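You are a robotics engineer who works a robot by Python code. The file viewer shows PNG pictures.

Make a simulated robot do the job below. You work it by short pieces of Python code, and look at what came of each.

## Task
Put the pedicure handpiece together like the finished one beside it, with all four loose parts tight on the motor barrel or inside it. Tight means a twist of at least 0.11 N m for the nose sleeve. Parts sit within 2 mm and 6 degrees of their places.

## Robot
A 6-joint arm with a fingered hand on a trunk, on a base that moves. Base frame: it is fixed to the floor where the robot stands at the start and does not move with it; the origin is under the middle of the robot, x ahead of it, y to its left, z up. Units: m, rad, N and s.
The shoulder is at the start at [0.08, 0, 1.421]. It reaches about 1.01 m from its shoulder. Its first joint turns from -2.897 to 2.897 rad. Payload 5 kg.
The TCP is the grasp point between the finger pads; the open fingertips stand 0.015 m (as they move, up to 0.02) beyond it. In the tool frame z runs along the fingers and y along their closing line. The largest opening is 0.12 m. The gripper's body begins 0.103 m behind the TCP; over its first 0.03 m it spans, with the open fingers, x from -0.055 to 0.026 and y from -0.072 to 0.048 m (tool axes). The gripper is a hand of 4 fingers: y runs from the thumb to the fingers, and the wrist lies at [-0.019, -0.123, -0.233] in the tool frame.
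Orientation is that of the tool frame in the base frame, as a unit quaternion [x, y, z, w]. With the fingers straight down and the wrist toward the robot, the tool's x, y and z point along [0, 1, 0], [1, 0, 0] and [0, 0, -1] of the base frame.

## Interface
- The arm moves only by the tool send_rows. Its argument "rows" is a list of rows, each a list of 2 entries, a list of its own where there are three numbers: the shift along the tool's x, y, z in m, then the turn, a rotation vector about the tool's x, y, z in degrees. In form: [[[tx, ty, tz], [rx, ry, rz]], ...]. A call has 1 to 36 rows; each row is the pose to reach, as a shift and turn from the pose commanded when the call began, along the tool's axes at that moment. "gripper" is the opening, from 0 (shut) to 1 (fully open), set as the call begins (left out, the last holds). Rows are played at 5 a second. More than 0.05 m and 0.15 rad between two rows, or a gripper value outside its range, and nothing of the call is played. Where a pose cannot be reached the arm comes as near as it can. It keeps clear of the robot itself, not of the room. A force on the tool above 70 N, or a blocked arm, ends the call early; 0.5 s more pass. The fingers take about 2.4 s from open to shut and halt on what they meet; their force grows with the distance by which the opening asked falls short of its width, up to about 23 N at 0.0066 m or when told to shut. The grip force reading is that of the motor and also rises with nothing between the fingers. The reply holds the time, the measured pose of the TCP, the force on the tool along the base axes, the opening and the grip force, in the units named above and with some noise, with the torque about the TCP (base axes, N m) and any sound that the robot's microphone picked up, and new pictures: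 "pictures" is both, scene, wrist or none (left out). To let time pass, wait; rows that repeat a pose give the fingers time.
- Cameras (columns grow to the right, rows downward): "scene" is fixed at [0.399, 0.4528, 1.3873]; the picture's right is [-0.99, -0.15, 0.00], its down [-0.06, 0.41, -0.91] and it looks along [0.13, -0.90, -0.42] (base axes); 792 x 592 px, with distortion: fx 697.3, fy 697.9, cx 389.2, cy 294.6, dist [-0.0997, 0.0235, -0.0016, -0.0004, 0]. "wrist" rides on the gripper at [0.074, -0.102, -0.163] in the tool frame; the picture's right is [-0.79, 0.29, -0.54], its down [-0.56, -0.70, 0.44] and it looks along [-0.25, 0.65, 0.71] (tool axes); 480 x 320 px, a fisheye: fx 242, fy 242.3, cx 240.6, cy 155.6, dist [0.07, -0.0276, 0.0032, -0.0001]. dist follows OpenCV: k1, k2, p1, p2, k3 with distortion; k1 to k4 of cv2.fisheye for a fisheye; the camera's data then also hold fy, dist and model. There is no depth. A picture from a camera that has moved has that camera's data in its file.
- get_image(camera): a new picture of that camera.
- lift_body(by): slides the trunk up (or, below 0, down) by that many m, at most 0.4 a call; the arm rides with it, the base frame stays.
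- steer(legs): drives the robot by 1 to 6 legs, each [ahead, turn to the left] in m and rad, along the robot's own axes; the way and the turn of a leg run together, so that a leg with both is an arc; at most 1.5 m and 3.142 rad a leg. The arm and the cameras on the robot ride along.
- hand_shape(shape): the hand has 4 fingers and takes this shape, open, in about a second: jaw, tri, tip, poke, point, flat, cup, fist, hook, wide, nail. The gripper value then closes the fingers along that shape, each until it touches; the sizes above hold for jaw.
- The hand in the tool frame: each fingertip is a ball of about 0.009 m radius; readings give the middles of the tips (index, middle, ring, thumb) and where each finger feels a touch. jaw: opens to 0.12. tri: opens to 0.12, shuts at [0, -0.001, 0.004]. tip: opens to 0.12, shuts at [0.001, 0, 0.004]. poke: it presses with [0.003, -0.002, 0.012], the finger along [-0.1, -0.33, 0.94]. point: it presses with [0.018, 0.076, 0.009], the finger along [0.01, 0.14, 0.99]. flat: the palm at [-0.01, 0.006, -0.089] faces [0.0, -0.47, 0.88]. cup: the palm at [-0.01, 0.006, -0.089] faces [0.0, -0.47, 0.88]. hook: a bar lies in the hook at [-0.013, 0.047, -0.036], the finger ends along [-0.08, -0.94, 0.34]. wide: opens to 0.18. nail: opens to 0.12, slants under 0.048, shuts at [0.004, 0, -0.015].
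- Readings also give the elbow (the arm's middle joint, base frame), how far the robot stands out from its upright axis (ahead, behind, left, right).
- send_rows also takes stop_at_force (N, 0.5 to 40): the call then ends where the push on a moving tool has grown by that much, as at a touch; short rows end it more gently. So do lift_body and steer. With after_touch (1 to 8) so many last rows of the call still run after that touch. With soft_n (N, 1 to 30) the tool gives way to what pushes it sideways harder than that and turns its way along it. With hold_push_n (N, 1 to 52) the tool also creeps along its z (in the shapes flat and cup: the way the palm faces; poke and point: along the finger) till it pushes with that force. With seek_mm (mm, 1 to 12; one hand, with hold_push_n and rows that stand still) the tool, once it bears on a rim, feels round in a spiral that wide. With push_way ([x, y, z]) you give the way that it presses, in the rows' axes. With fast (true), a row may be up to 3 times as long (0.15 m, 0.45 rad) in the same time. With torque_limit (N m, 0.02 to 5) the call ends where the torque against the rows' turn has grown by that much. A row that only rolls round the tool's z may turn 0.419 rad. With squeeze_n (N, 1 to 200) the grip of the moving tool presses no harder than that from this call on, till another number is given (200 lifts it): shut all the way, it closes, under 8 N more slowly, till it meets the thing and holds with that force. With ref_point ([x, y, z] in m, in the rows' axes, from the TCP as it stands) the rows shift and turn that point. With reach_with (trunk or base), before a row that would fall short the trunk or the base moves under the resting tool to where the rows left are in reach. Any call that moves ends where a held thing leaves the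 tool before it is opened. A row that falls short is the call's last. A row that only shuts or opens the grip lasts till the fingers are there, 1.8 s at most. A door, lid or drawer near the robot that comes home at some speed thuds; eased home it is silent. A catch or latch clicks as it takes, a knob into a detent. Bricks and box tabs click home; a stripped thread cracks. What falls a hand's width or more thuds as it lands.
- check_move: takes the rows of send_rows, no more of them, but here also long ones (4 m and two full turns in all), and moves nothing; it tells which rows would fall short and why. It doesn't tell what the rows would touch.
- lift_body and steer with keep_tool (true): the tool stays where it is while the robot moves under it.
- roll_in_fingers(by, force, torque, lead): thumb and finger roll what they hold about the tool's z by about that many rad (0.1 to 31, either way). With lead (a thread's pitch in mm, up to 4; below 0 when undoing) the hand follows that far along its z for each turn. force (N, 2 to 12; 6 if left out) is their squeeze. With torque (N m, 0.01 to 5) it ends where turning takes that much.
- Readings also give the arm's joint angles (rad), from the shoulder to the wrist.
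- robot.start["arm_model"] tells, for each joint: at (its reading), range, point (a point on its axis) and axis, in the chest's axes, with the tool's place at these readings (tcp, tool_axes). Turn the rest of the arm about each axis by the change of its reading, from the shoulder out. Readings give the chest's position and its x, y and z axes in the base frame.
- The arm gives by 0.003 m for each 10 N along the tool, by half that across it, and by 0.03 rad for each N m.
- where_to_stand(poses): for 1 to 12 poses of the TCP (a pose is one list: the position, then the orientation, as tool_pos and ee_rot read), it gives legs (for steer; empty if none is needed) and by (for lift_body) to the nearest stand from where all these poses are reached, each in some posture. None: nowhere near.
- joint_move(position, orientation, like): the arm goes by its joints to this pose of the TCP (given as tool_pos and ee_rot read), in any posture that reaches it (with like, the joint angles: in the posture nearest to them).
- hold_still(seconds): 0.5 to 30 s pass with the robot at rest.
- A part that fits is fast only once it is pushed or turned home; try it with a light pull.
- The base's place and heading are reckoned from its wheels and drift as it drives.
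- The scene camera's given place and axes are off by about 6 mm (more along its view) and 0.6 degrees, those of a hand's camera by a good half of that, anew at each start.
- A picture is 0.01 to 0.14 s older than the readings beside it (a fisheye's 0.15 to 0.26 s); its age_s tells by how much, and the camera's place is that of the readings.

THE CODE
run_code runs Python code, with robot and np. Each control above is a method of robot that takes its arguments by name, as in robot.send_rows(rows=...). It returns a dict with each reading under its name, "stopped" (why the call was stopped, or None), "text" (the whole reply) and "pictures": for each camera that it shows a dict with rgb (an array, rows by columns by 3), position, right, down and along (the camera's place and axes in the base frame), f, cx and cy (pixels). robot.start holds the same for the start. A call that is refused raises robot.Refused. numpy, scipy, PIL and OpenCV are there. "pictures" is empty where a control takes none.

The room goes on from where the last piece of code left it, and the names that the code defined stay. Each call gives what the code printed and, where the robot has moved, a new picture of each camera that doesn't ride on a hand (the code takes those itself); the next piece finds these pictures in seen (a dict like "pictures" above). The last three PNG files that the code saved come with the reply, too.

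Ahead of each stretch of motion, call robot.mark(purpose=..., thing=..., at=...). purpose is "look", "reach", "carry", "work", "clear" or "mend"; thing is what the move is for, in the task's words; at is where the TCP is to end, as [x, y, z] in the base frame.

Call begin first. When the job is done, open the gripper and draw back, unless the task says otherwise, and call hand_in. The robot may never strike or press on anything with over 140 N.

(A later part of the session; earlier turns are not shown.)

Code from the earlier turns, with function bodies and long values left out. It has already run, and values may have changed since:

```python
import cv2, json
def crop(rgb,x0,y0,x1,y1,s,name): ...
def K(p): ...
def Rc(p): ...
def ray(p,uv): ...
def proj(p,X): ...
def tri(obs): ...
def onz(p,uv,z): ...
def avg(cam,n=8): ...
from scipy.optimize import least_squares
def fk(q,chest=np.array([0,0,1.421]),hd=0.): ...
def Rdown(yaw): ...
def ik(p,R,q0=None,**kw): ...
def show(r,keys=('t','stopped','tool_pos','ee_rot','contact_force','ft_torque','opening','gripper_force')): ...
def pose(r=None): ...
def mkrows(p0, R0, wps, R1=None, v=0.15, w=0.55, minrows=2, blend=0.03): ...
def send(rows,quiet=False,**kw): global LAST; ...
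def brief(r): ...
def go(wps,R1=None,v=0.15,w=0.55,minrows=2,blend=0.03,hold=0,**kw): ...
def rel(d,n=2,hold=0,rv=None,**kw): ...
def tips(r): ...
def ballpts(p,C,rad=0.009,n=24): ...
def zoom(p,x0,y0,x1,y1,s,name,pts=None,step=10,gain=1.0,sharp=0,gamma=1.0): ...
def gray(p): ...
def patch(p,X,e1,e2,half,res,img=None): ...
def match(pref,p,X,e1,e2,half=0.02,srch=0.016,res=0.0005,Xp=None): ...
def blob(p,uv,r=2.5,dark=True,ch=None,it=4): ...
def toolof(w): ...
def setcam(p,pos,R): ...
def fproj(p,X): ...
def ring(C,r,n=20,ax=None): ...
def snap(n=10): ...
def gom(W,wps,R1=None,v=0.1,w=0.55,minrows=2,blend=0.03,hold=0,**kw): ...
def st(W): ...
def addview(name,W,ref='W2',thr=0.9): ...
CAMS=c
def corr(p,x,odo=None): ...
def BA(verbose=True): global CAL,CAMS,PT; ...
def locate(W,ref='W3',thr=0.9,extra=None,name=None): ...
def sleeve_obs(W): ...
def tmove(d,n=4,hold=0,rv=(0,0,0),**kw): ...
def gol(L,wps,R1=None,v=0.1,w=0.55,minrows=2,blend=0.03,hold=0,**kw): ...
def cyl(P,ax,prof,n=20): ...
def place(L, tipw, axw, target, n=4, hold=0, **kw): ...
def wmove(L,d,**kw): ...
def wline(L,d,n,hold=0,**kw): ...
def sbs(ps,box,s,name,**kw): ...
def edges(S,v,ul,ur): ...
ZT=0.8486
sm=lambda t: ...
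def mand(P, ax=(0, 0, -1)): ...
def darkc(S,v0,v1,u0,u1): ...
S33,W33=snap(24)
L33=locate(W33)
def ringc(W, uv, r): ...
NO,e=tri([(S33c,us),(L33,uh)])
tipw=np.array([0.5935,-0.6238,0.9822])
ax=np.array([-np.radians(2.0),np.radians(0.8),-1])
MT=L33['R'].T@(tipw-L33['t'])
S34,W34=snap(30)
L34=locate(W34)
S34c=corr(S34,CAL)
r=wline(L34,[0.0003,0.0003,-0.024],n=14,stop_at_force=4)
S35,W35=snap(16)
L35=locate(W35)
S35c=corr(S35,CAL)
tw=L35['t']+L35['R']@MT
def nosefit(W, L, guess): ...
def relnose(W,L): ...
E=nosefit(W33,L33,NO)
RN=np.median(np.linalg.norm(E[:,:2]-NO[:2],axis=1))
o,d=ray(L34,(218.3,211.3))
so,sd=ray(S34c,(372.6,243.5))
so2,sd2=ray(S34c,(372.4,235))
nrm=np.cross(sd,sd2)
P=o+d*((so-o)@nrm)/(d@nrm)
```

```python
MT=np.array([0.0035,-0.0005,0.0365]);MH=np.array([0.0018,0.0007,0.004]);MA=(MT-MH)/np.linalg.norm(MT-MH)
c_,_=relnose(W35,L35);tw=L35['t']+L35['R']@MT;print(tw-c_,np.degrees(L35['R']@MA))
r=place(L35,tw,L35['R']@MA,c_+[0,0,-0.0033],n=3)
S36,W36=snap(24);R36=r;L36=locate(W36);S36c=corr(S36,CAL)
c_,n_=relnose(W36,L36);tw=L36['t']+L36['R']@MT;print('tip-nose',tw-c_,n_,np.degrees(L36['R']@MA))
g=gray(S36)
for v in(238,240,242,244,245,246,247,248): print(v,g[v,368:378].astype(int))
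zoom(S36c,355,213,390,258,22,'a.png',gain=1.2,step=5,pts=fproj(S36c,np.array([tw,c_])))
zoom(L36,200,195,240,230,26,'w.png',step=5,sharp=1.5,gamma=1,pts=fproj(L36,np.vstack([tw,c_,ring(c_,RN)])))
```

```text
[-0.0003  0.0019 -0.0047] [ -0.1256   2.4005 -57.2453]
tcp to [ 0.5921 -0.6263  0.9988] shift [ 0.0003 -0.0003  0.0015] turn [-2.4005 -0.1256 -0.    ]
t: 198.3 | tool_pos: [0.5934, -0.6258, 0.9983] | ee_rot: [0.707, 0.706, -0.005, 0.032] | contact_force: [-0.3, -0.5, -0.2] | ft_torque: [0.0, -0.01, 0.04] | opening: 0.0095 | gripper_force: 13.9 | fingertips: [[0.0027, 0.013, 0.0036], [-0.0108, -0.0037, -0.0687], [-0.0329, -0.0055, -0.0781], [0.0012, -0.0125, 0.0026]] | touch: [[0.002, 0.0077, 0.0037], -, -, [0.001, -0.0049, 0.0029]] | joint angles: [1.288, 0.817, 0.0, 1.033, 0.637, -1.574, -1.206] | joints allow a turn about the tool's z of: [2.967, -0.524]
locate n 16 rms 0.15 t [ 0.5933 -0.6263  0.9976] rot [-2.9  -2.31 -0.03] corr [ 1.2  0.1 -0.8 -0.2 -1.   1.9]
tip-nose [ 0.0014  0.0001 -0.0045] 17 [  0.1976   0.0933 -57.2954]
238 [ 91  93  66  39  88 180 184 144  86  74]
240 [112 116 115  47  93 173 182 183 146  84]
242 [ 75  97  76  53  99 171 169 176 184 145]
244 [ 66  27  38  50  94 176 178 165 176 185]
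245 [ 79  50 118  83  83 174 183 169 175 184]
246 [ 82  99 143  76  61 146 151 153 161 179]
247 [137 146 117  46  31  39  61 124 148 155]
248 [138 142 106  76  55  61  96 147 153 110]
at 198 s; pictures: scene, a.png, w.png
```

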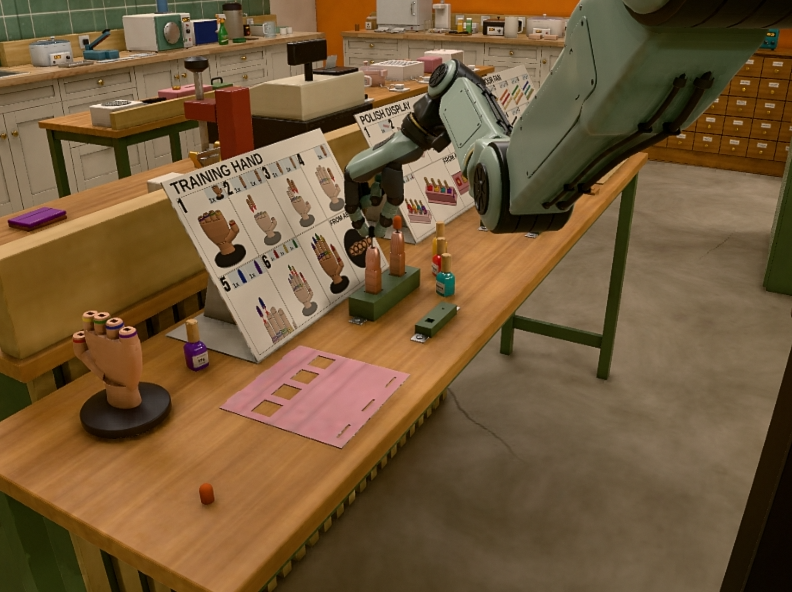

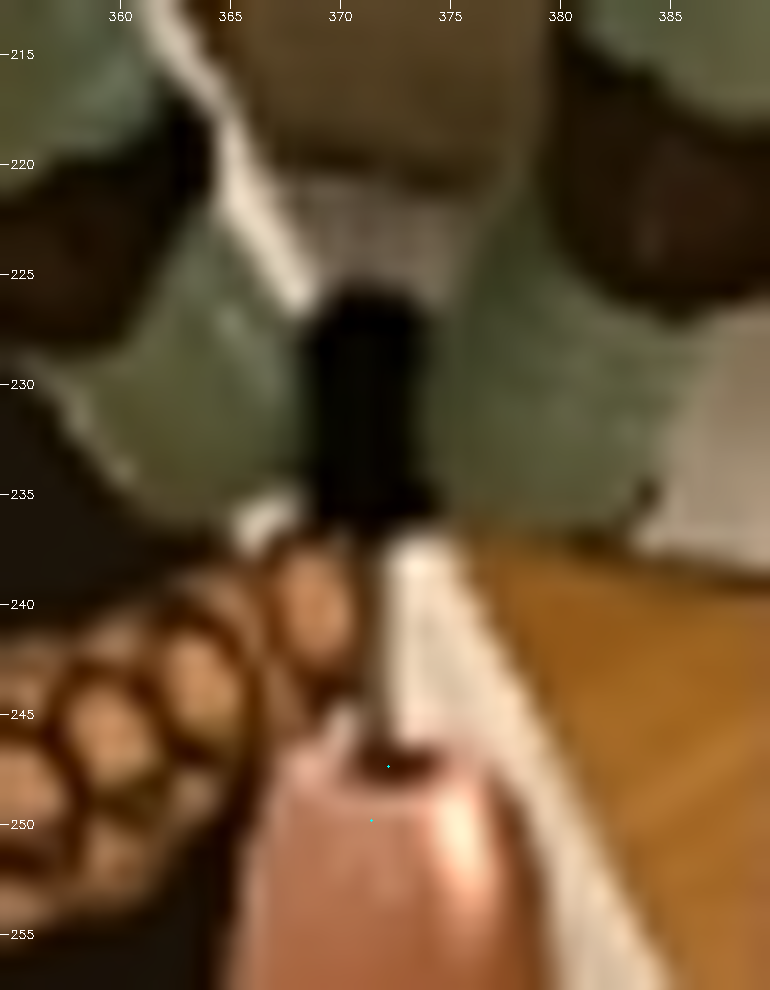

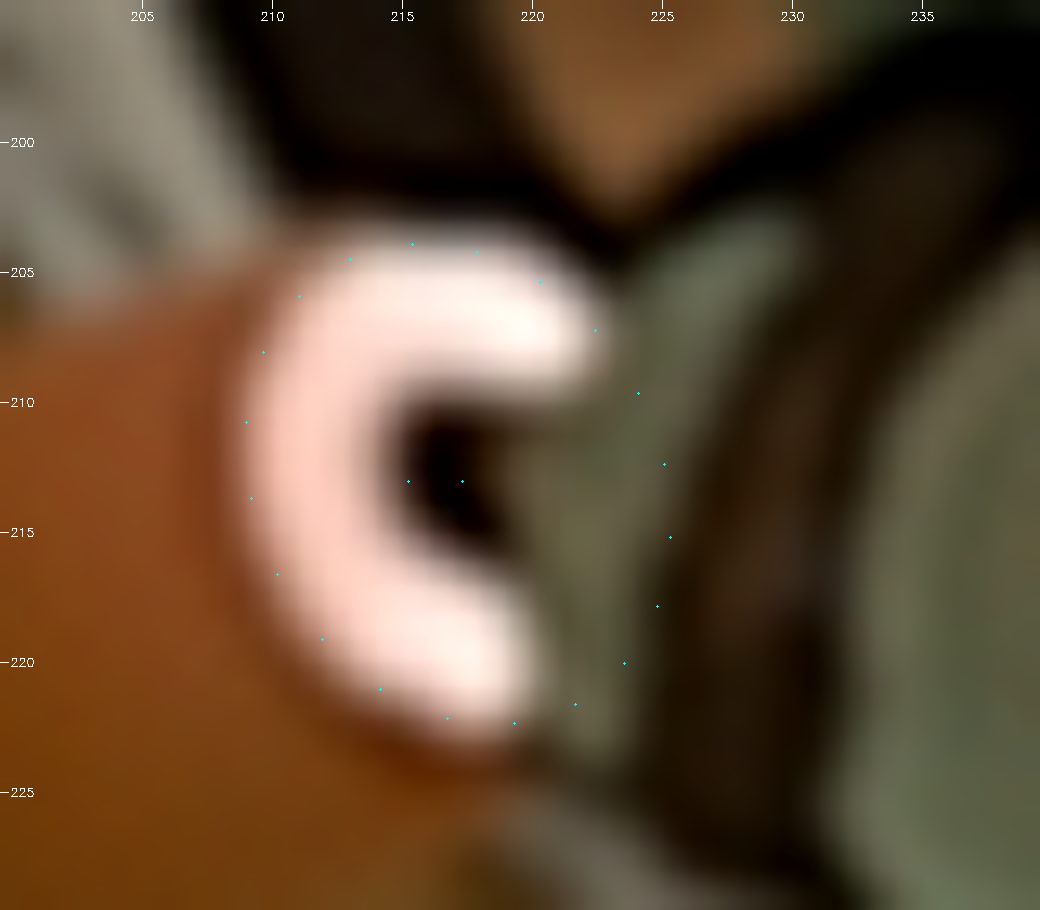

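```python
def chk(n=20):
    S,W=snap(n);L=locate(W);Sc=corr(S,CAL)
    c_,n_=relnose(W,L);tw=L['t']+L['R']@MT;print('tip-nose',tw-c_,n_,np.degrees(L['R']@MA))
    g=gray(S)
    for v in(240,245,246,247,248): print(v,g[v,368:378].astype(int))
    zoom(Sc,355,213,405,258,18,'a.png',gain=1.2,step=5,pts=fproj(Sc,np.array([tw,c_])))
    zoom(L,200,190,245,230,22,'w.png',step=5,sharp=1.5,gamma=1,pts=fproj(L,np.vstack([tw,c_,ring(c_,RN)])))
    return S,W,L,tw-c_
r=wline(L36,[-0.0014,0,0.0004],n=1,hold=1)
S37,W37,L37,e37=chk()
```

```text
t: 199.2 | tool_pos: [0.5909, -0.6254, 0.9982] | ee_rot: [0.707, 0.706, -0.005, 0.032] | contact_force: [0.4, 0.6, 0.3] | ft_torque: [0.04, 0.01, 0.02] | opening: 0.0095 | gripper_force: 14.0 | fingertips: [[0.0027, 0.013, 0.0036], [-0.0108, -0.0037, -0.0687], [-0.0329, -0.0055, -0.0781], [0.0012, -0.0125, 0.0026]] | touch: [[0.0023, 0.0068, 0.004], -, -, [0.0007, -0.0052, 0.0033]] | joint angles: [1.292, 0.815, 0.0, 1.04, 0.637, -1.58, -1.206] | joints allow a turn about the tool's z of: [2.967, -0.524]
locate n 16 rms 0.15 t [ 0.5908 -0.626   0.9975] rot [-2.94 -2.3  -0.1 ] corr [ 1.4 -0.3 -0.7 -0.6 -0.6  2.5]
tip-nose [-0.001   0.0002 -0.0046] 16 [  0.1938   0.0578 -57.2954]
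240 [113 117 114  48 113  67 146 188 147  82]
245 [ 79  49 116 157 156  55 120 171 175 184]
246 [ 82 103 151 164 136  42  98 160 161 179]
247 [138 154 148  91  33  23  73 134 142 152]
248 [140 150 116  88  53  60 106 150 148 110]
at 199 s; pictures: scene, a.png, w.png
```

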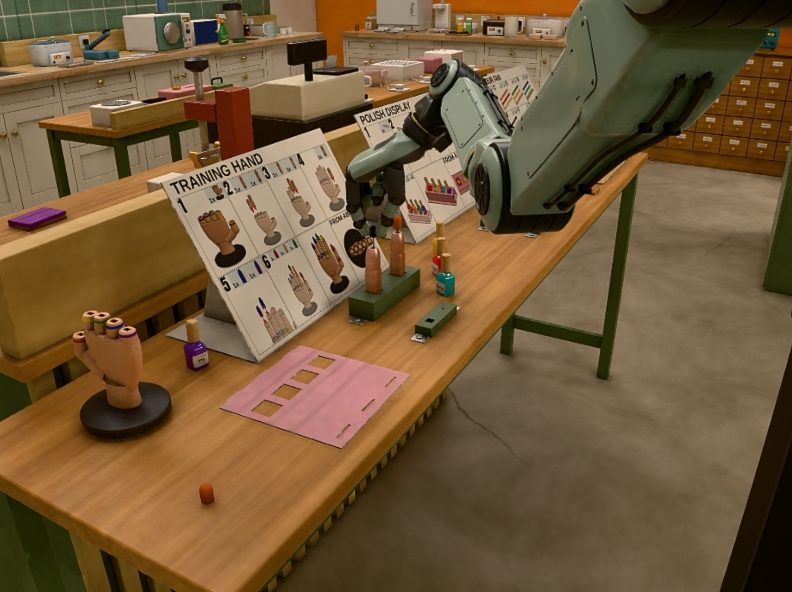

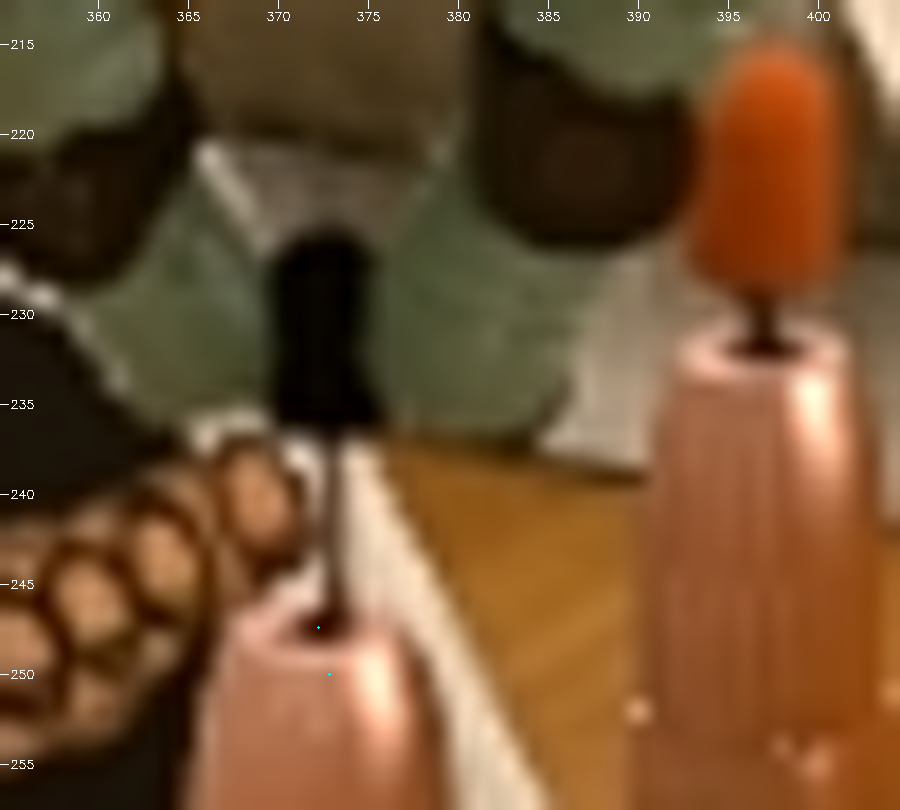

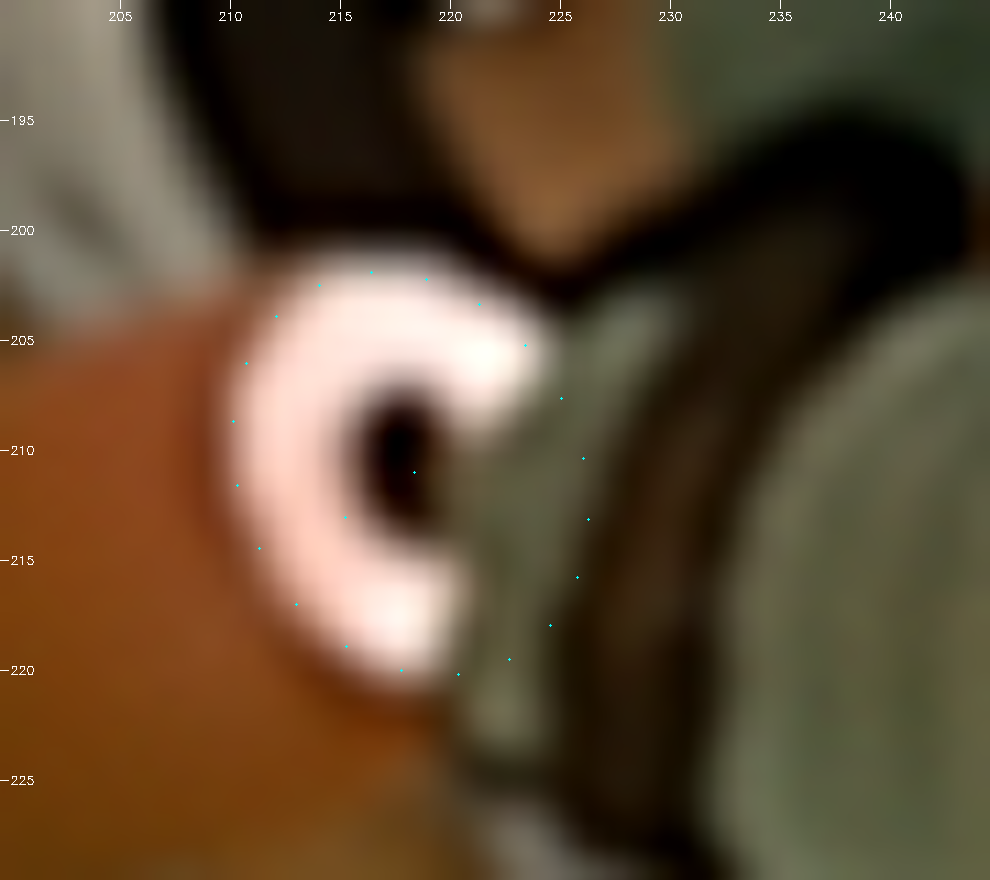

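```python
robot.mark(purpose='work',thing='mandrel (bit): find the chuck hole and push in',at=[0.592,-0.626,0.984])
Rt=L37['R'].T;DOWN=list(map(float,Rt@np.array([0,0,-1.])))
xs=[0,0,0.0003,0.0006,0.0009,0.0012,0.0014,0.0014,0.0014]
r=send([[list(map(float,Rt@np.array([x,-0.1*x,0]))),[0,0,0]] for x in xs],hold_push_n=3,push_way=DOWN)
S38,W38,L38,e38=chk()
```

```text
t: 201.4 | tool_pos: [0.5912, -0.6254, 0.9881] | ee_rot: [0.707, 0.706, -0.005, 0.032] | contact_force: [0.5, 0.1, 0.7] | mean force: [0.13, -0.36, -0.15] | ft_torque: [0.01, 0.02, 0.0] | opening: 0.0095 | gripper_force: 13.9 | fingertips: [[0.0027, 0.013, 0.0036], [-0.0108, -0.0037, -0.0687], [-0.0329, -0.0055, -0.0781], [0.0012, -0.0125, 0.0026]] | touch: [[0.0019, 0.0077, 0.0041], -, -, [0.0009, -0.005, 0.0032]] | joint angles: [1.292, 0.812, 0.0, 1.012, 0.637, -1.555, -1.222] | joints allow a turn about the tool's z of: [2.967, -0.349]
locate n 17 rms 0.15 t [ 0.5922 -0.6266  0.9867] rot [-2.92 -2.35 -0.03] corr [ 0.1 -1.6 -0.3  1.  -0.7  0.8]
Traceback (most recent call last):
  File "code62", line 6, in <module>
    S38,W38,L38,e38=chk()
                    ~~~^^
  File "code61", line 4, in chk
    c_,n_=relnose(W,L);tw=L['t']+L['R']@MT;print('tip-nose',tw-c_,n_,np.degrees(L['R']@MA))
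          ~~~~~~~^^^^^
  File "code59", line 18, in relnose
    x=least_squares(f,NO[:2],loss='soft_l1',f_scale=.0002,x_scale=.001).x
      ~~~~~~~~~~~~~^^^^^^^^^^^^^^^^^^^^^^^^^^^^^^^^^^^^^^^^^^^^^^^^^^^^
  File "code59", line 17, in <lambda>
    f=lambda x:np.linalg.norm(E[:,:2]-x,axis=1)-RN
                              ~^^^^^^
IndexError: too many indices for array: array is 1-dimensional, but 2 were indexed
at 201 s; pictures: scene
```

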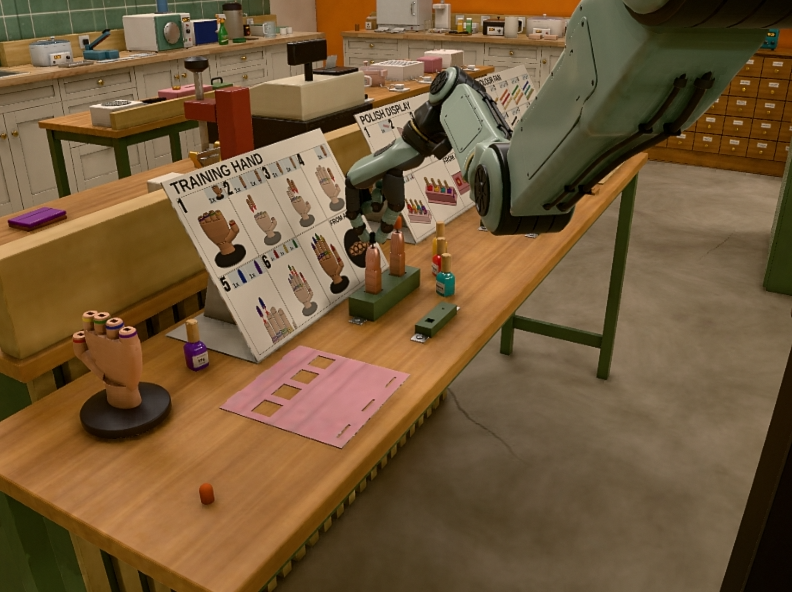

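```python
L38=locate(avg('wrist',6))
r=wline(L38,[0,0,-0.016],n=14,stop_at_force=10,squeeze_n=16)
S39,W39=snap(16);L39=locate(W39);S39c=corr(S39,CAL)
print('tip-nose',L39['t']+L39['R']@MT-NO)
zoom(S39c,352,210,408,262,18,'a.png',gain=1.3,step=5)
zoom(L39,200,185,250,230,20,'w.png',step=5,sharp=1.5,gamma=.8)
```

```text
locate n 17 rms 0.15 t [ 0.5922 -0.6266  0.9867] rot [-2.92 -2.35 -0.02] corr [ 0.1 -1.6 -0.3  1.  -0.7  0.8]
t: 203.6 | tool_pos: [0.5917, -0.6242, 0.9855] | ee_rot: [0.707, 0.706, -0.005, 0.033] | contact_force: [-0.3, 0.8, 2.8] | ft_torque: [0.02, 0.0, -0.01] | opening: 0.0093 | gripper_force: 16.1 | fingertips: [[0.0027, 0.013, 0.0036], [-0.0108, -0.0037, -0.0687], [-0.0329, -0.0055, -0.0781], [0.0, -0.0125, 0.0032]] | touch: [[0.0024, 0.0074, 0.0045], -, -, [0.0002, -0.0057, 0.0032]] | joint angles: [1.29, 0.812, 0.0, 1.007, 0.637, -1.55, -1.225] | joints allow a turn about the tool's z of: [2.967, -0.349] | heard: snap | stopped in row 8: the force on the tool changed by as much as was asked; the commanded pose now lies on the row's line, as far along as the tool got
locate n 17 rms 0.17 t [ 0.5928 -0.6268  0.9853] rot [-3.04 -2.32 -0.15] corr [ 2.1 -1.3 -0.7 -1.  -1.3  0.2]
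tip-nose [ 0.0012 -0.0007 -0.0167]
at 204 s; pictures: scene, a.png, w.png
```

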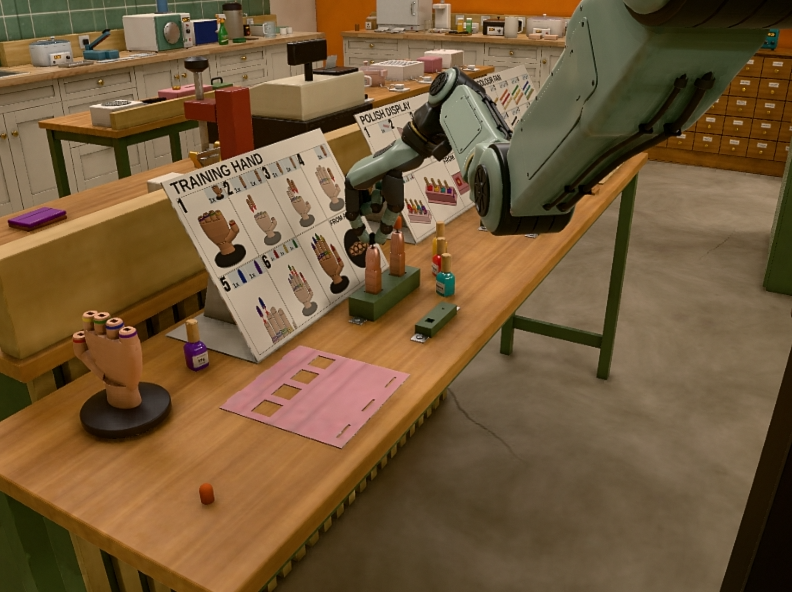

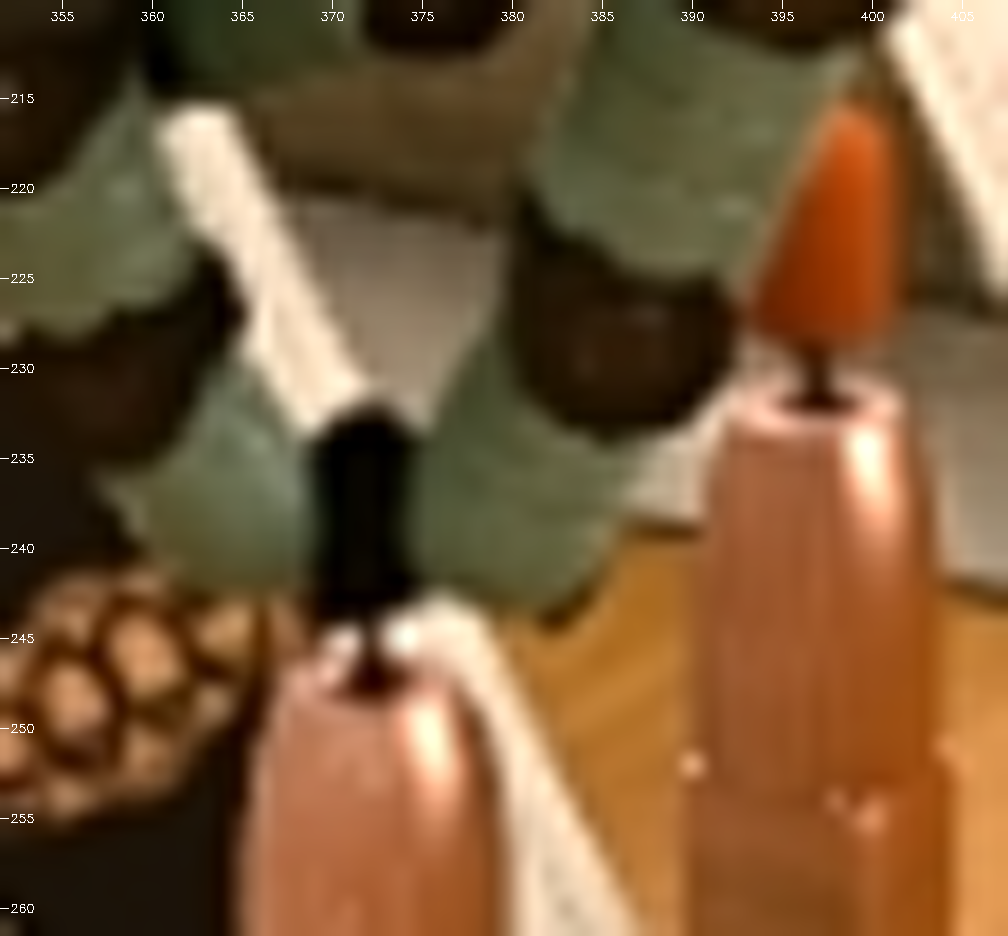

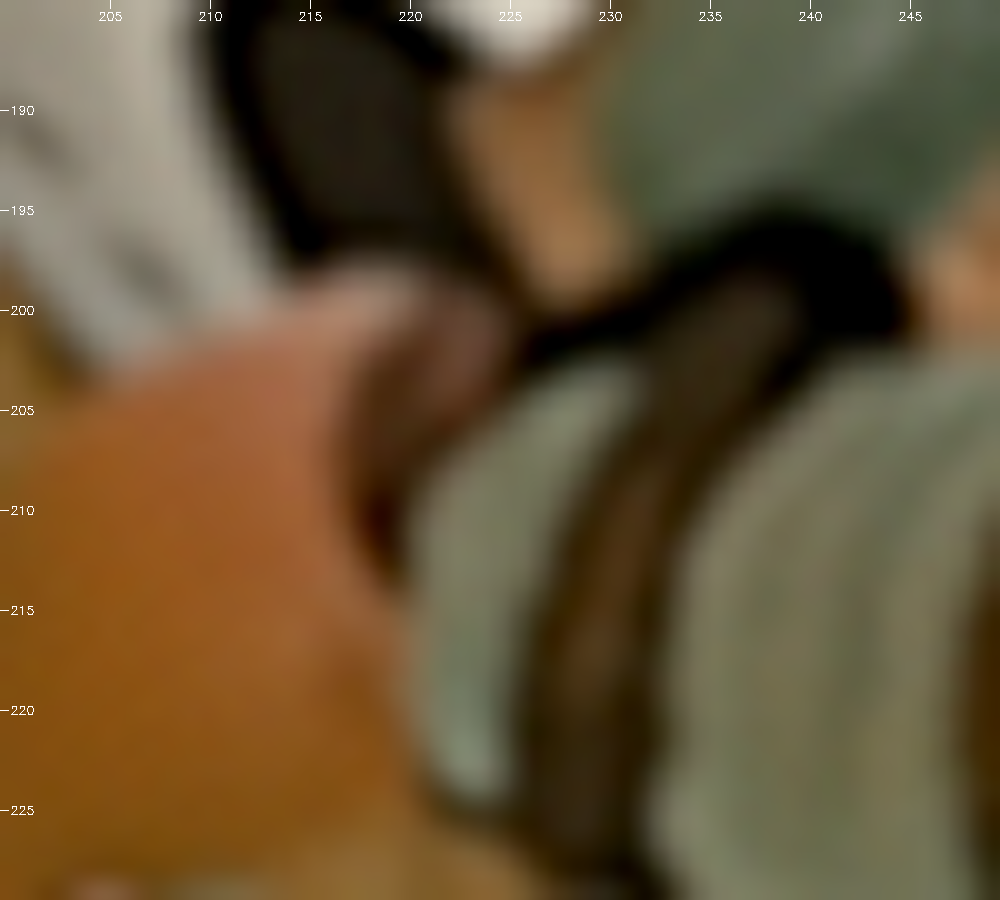

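```python
Sc=S39c
def capm(P,ax=(0,0,1),r=0.0067,h=0.0225):  # P = centre of the open end
    return cyl(P,ax,[(0,r),(h-r,r),(h-r*.3,r*.71),(h,.0003)],n=20)
CP=onz(Sc,(207.3,499.7),ZT);print(CP,'training hand',onz(Sc,(126,413),ZT+.005),onz(Sc,(171,410),ZT+.005))
zoom(Sc,185,470,230,515,20,'a.png',gain=1.3,step=5,pts=fproj(Sc,capm(CP)))
p0,R0=L39['t'],L39['R']
wps=[[p0[0],p0[1],1.035],[CP[0]-0.02,CP[1]-0.08,0.985],[CP[0],CP[1]-0.001,0.93],[CP[0],CP[1]-0.001,0.905]]
rowsC=mkrows(p0,R0,wps,Rdown(0),v=0.22,blend=0.03);print(len(rowsC))
print(robot.check_move(rows=rowsC)['text'])
FIN,e=tri([(Sc,(397,231.8)),(CAMS['W8'],(268.2,275.8))]);print('finished nose',FIN,e)
```

```text
[ 0.6999 -0.1096  0.8486] training hand [ 0.8728 -0.2526  0.8536] [ 0.8141 -0.2689  0.8536]
21
every row is in reach
fingertips at the last pose, as now bent (base frame): [[0.711, -0.107, 0.901], [0.695, -0.12, 0.974], [0.693, -0.142, 0.983], [0.686, -0.109, 0.902]]
finished nose [ 0.5612 -0.7038  0.9668] [0.0003, 0.0003]
at 204 s; pictures: scene, a.png
```

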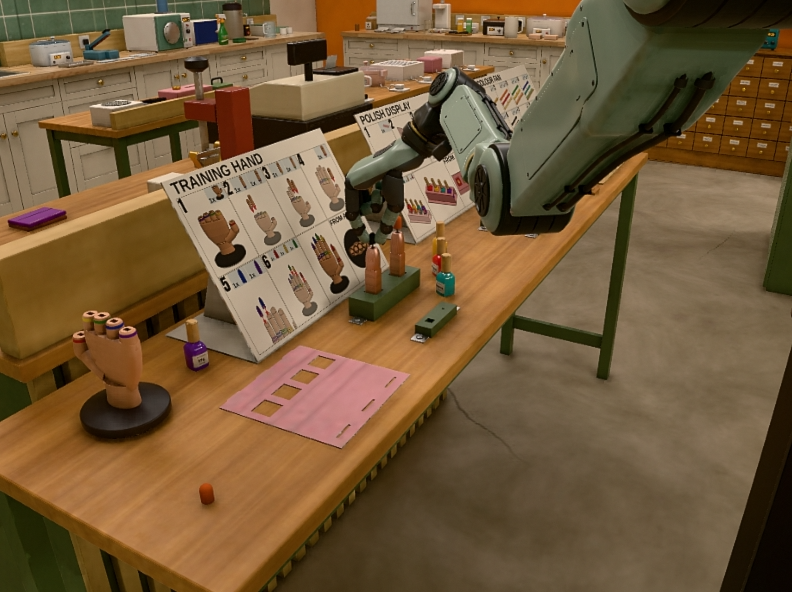

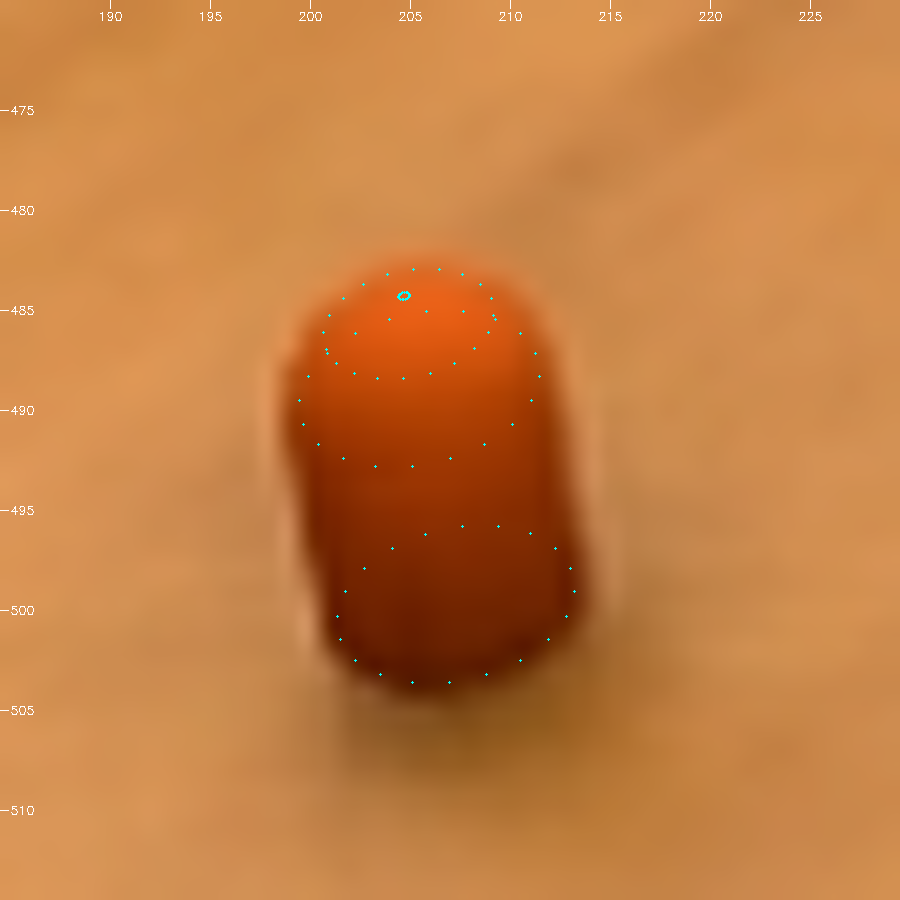

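```python
robot.mark(purpose='clear',thing='mandrel (bit)',at=[0.593,-0.627,1.02])
r=send([[[0,0,-0.001],[0,0,0]],[[0,0,-0.002],[0,0,0]]],gripper=0.25,quiet=True)
robot.mark(purpose='reach',thing='sanding cap',at=[float(CP[0]),float(CP[1]),0.865])
r=send(rowsC)
S40,W40=snap(16);R40=r;S40c=corr(S40,CAL)
try: L40=locate(W40)
except Exception as ex: print(ex);L40=corr(W40,CAL)
CPm=lambda P,ax=(0,0,1):capm(P,ax,.0072,.0235)
zoom(S40c,160,410,260,515,9,'a.png',gain=1.3,step=10,pts=fproj(S40c,CPm(CP)))
zoom(L40,0,0,480,320,3,'w.png',step=20,sharp=1,pts=fproj(L40,CPm(CP)))
```

```text
t: 210.0 | tool_pos: [0.6984, -0.109, 0.9054] | ee_rot: [0.707, 0.707, -0.001, -0.002] | contact_force: [0.3, 0.2, -0.9] | ft_torque: [0.02, -0.02, 0.03] | opening: 0.0307 | gripper_force: 0.1 | fingertips: [[0.0008, 0.0241, 0.0047], [-0.0114, -0.0058, -0.0563], [-0.0334, -0.0084, -0.0669], [0.0003, -0.0257, 0.0028]] | joint angles: [0.408, -0.063, 0.0, 2.129, 0.239, -1.47, -0.353] | joints allow a turn about the tool's z of: [1.571, -1.222]
locate n 1 rms 0.52 t [ 0.7006 -0.107   0.9049] rot [0.6  0.28 0.61] corr [ 2.2  2.5 -1.3  9.1 -1.3 13.4]
at 210 s; pictures: scene, a.png, w.png
```

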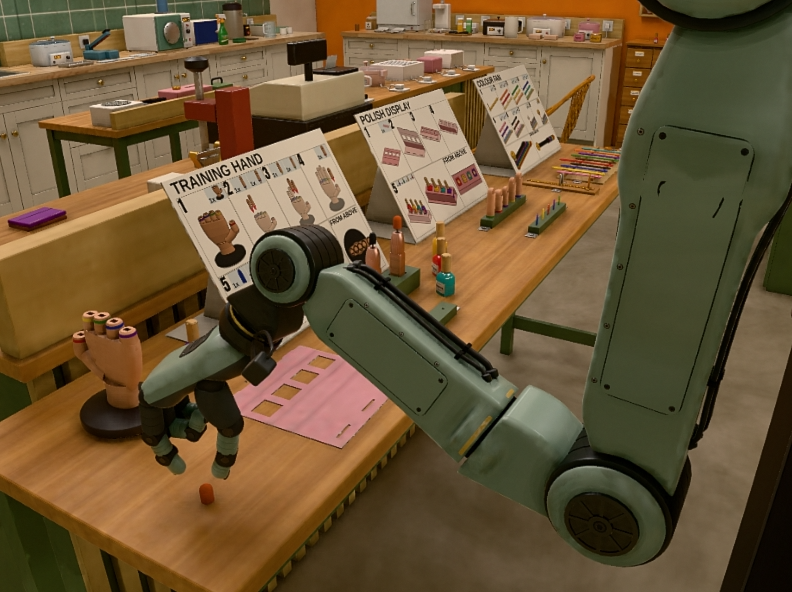

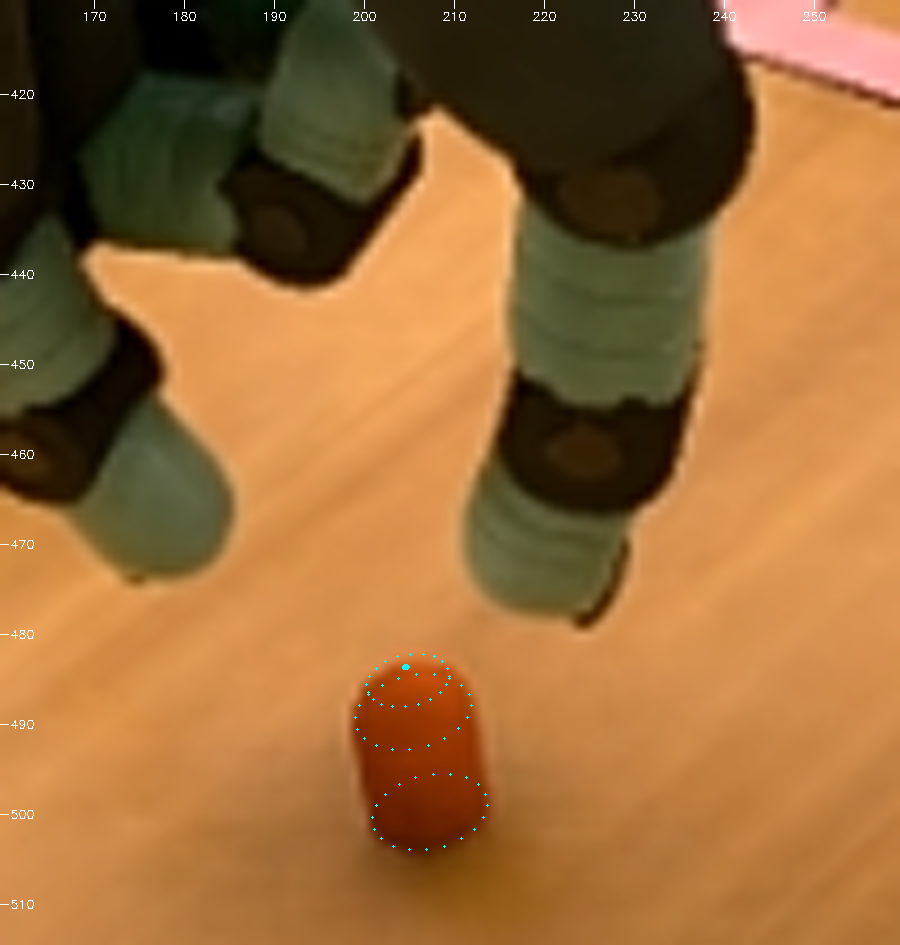

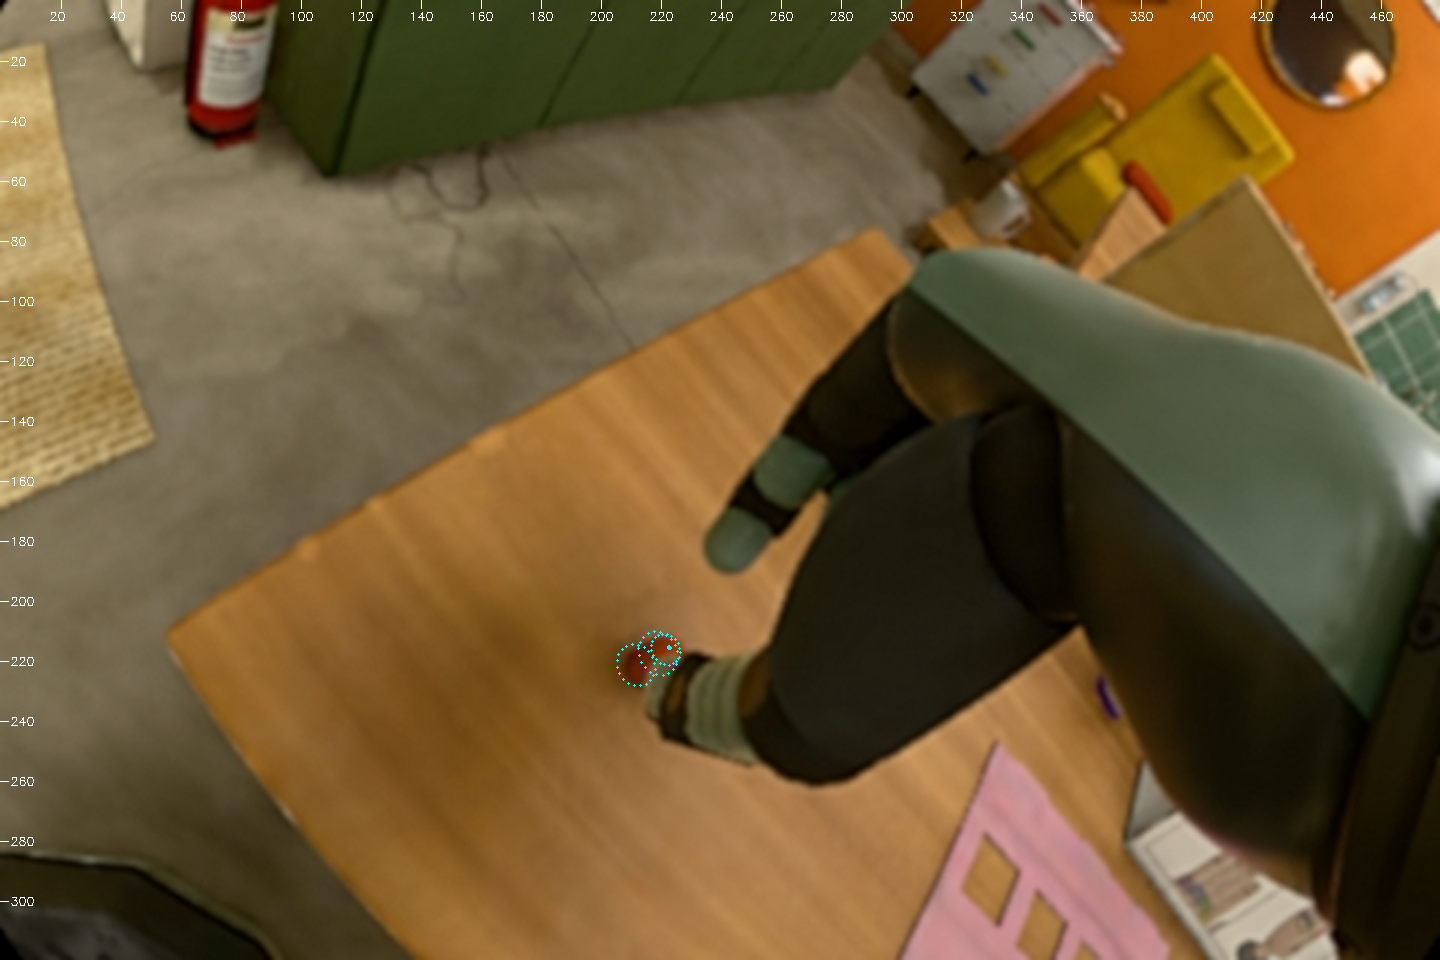

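```python
L40=corr(W40,CAL);print(L40['t'])
T=np.array(R40['fingertips'])@L40['R'].T+L40['t']
zoom(S40c,160,440,240,515,12,'a.png',gain=1.3,step=5,pts=np.vstack([fproj(S40c,CPm(CP)),ballpts(S40c,T[0],.007),ballpts(S40c,T[3],.0085)]))
zoom(L40,195,195,245,240,22,'w.png',step=5,sharp=1,gamma=.8,pts=fproj(L40,CPm(CP)))
print(L40['R'].T@(CP-L40['t']))
```

```text
[ 0.6984 -0.1095  0.9062]
[-0.0002  0.0019  0.0576]
at 210 s; pictures: a.png, w.png
```

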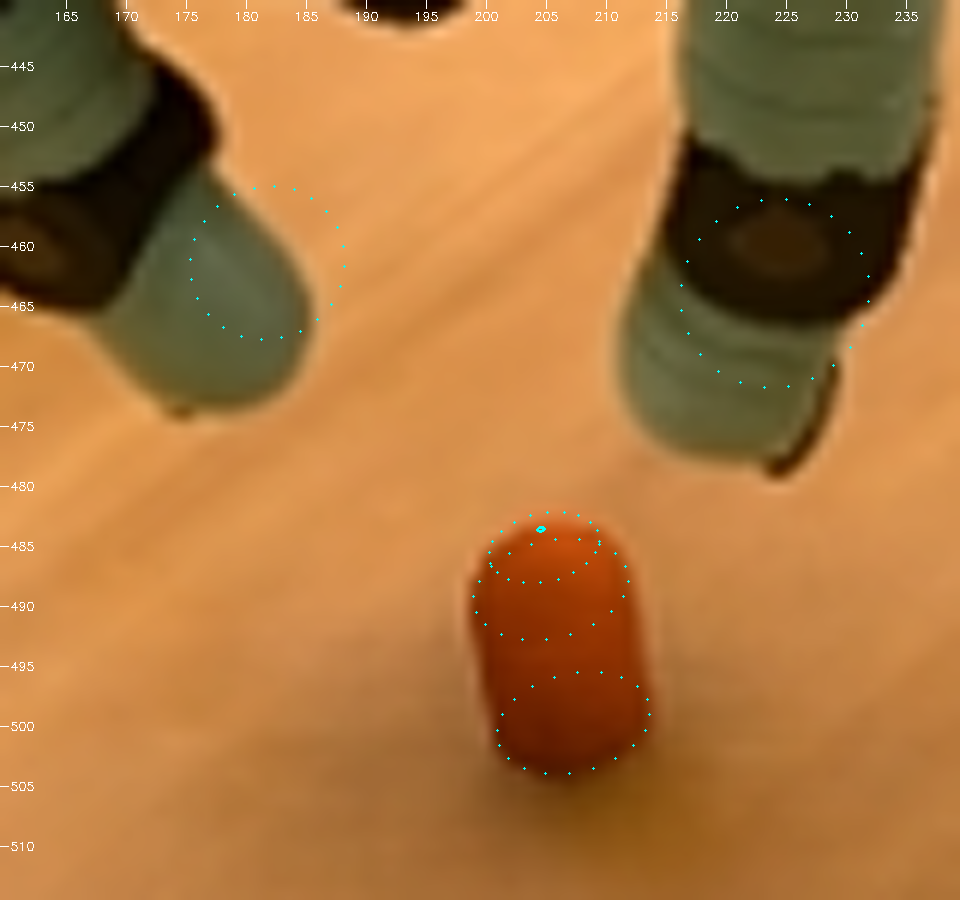

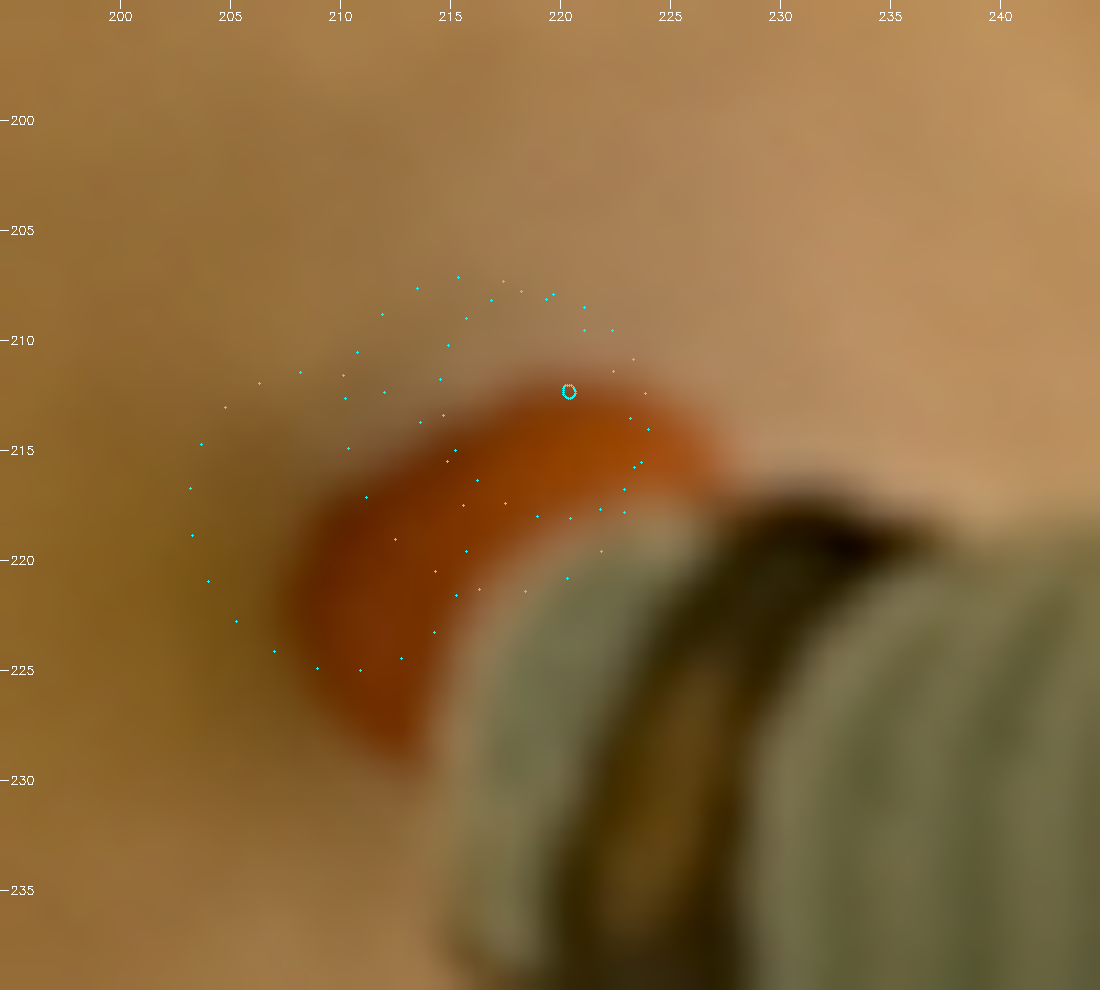

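```python
def shifted(L,d):
    q=dict(L);q['position']=L['position']+d;q['t']=L['t']+d;return q
Pm=CP+[0,0,.008]
def f(d):
    return np.r_[((fproj(S40c,T[[0,3]]+d)-fproj(S40c,T[[0,3]])).mean(0)-[-4,5.5])/.7,((fproj(shifted(L40,d),Pm)-fproj(L40,Pm))[0]-[4.1,4.5])/.4]
s=least_squares(f,np.zeros(3),x_scale=.001);print(s.x,s.fun)
L40b=shifted(L40,s.x);cpt=L40b['R'].T@(CP-L40b['t']);print('cap base in tool',cpt)
zoom(L40b,195,195,245,240,22,'w.png',step=5,sharp=1,gamma=.8,pts=fproj(L40b,CPm(CP)))
```

```text
[ 0.0041  0.0041 -0.0048] [-0.4921 -0.1696  0.0972 -0.2482]
cap base in tool [-0.0043 -0.0023  0.0528]
at 210 s; pictures: w.png
```

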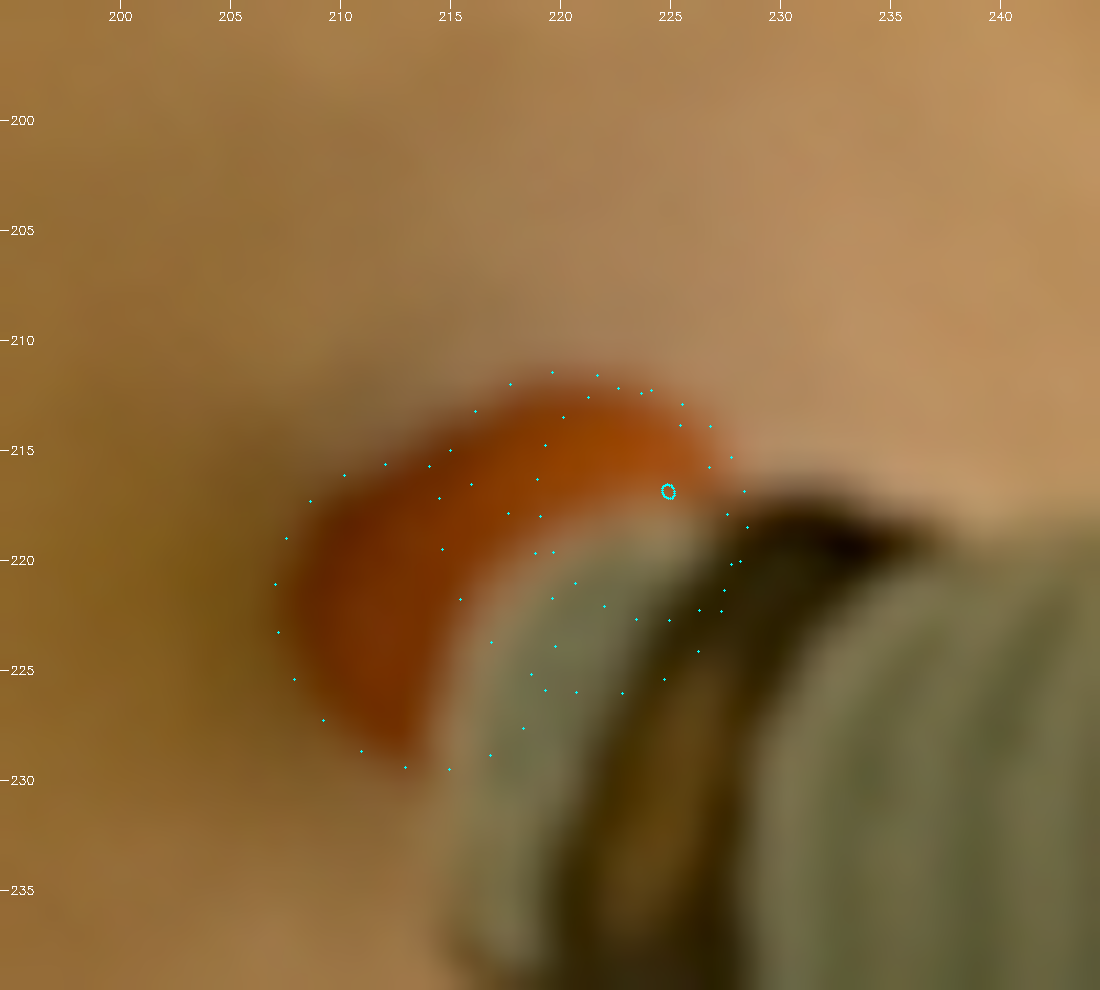

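```python
d=np.array([-0.0052,-0.0023,0.035])
rows=[[[float(d[0]*min(1,i/3)),float(d[1]*min(1,i/3)),float(d[2]*i/7)],[0,0,0]] for i in range(1,8)]
r=send(rows,stop_at_force=4)
S41,W41=snap(16);R41=r;S41c=corr(S41,CAL);L41=shifted(corr(W41,CAL),s.x)
T=np.array(r['fingertips'])@L41['R'].T+L41['t'];print(L41['R'].T@(CP-L41['t']))
zoom(S41c,170,460,245,520,13,'a.png',gain=1.3,step=5,pts=np.vstack([fproj(S41c,CPm(CP)),ballpts(S41c,T[0],.007),ballpts(S41c,T[3],.0085)]))
zoom(L41,205,165,270,240,13,'w.png',step=5,sharp=1,gamma=.7,pts=fproj(L41,CPm(CP)))
```

```text
t: 211.9 | tool_pos: [0.694, -0.1148, 0.8731] | ee_rot: [0.707, 0.707, -0.001, -0.002] | contact_force: [0.8, -0.6, -0.2] | ft_torque: [-0.02, -0.02, -0.01] | opening: 0.0307 | gripper_force: 0.0 | fingertips: [[0.0008, 0.0241, 0.0047], [-0.0114, -0.0058, -0.0563], [-0.0334, -0.0084, -0.0669], [0.0003, -0.0257, 0.0028]] | joint angles: [0.428, -0.093, 0.0, 2.058, 0.255, -1.374, -0.394] | joints allow a turn about the tool's z of: [1.745, -1.222]
[0.0001 0.001  0.0199]
at 212 s; pictures: scene, a.png, w.png
```

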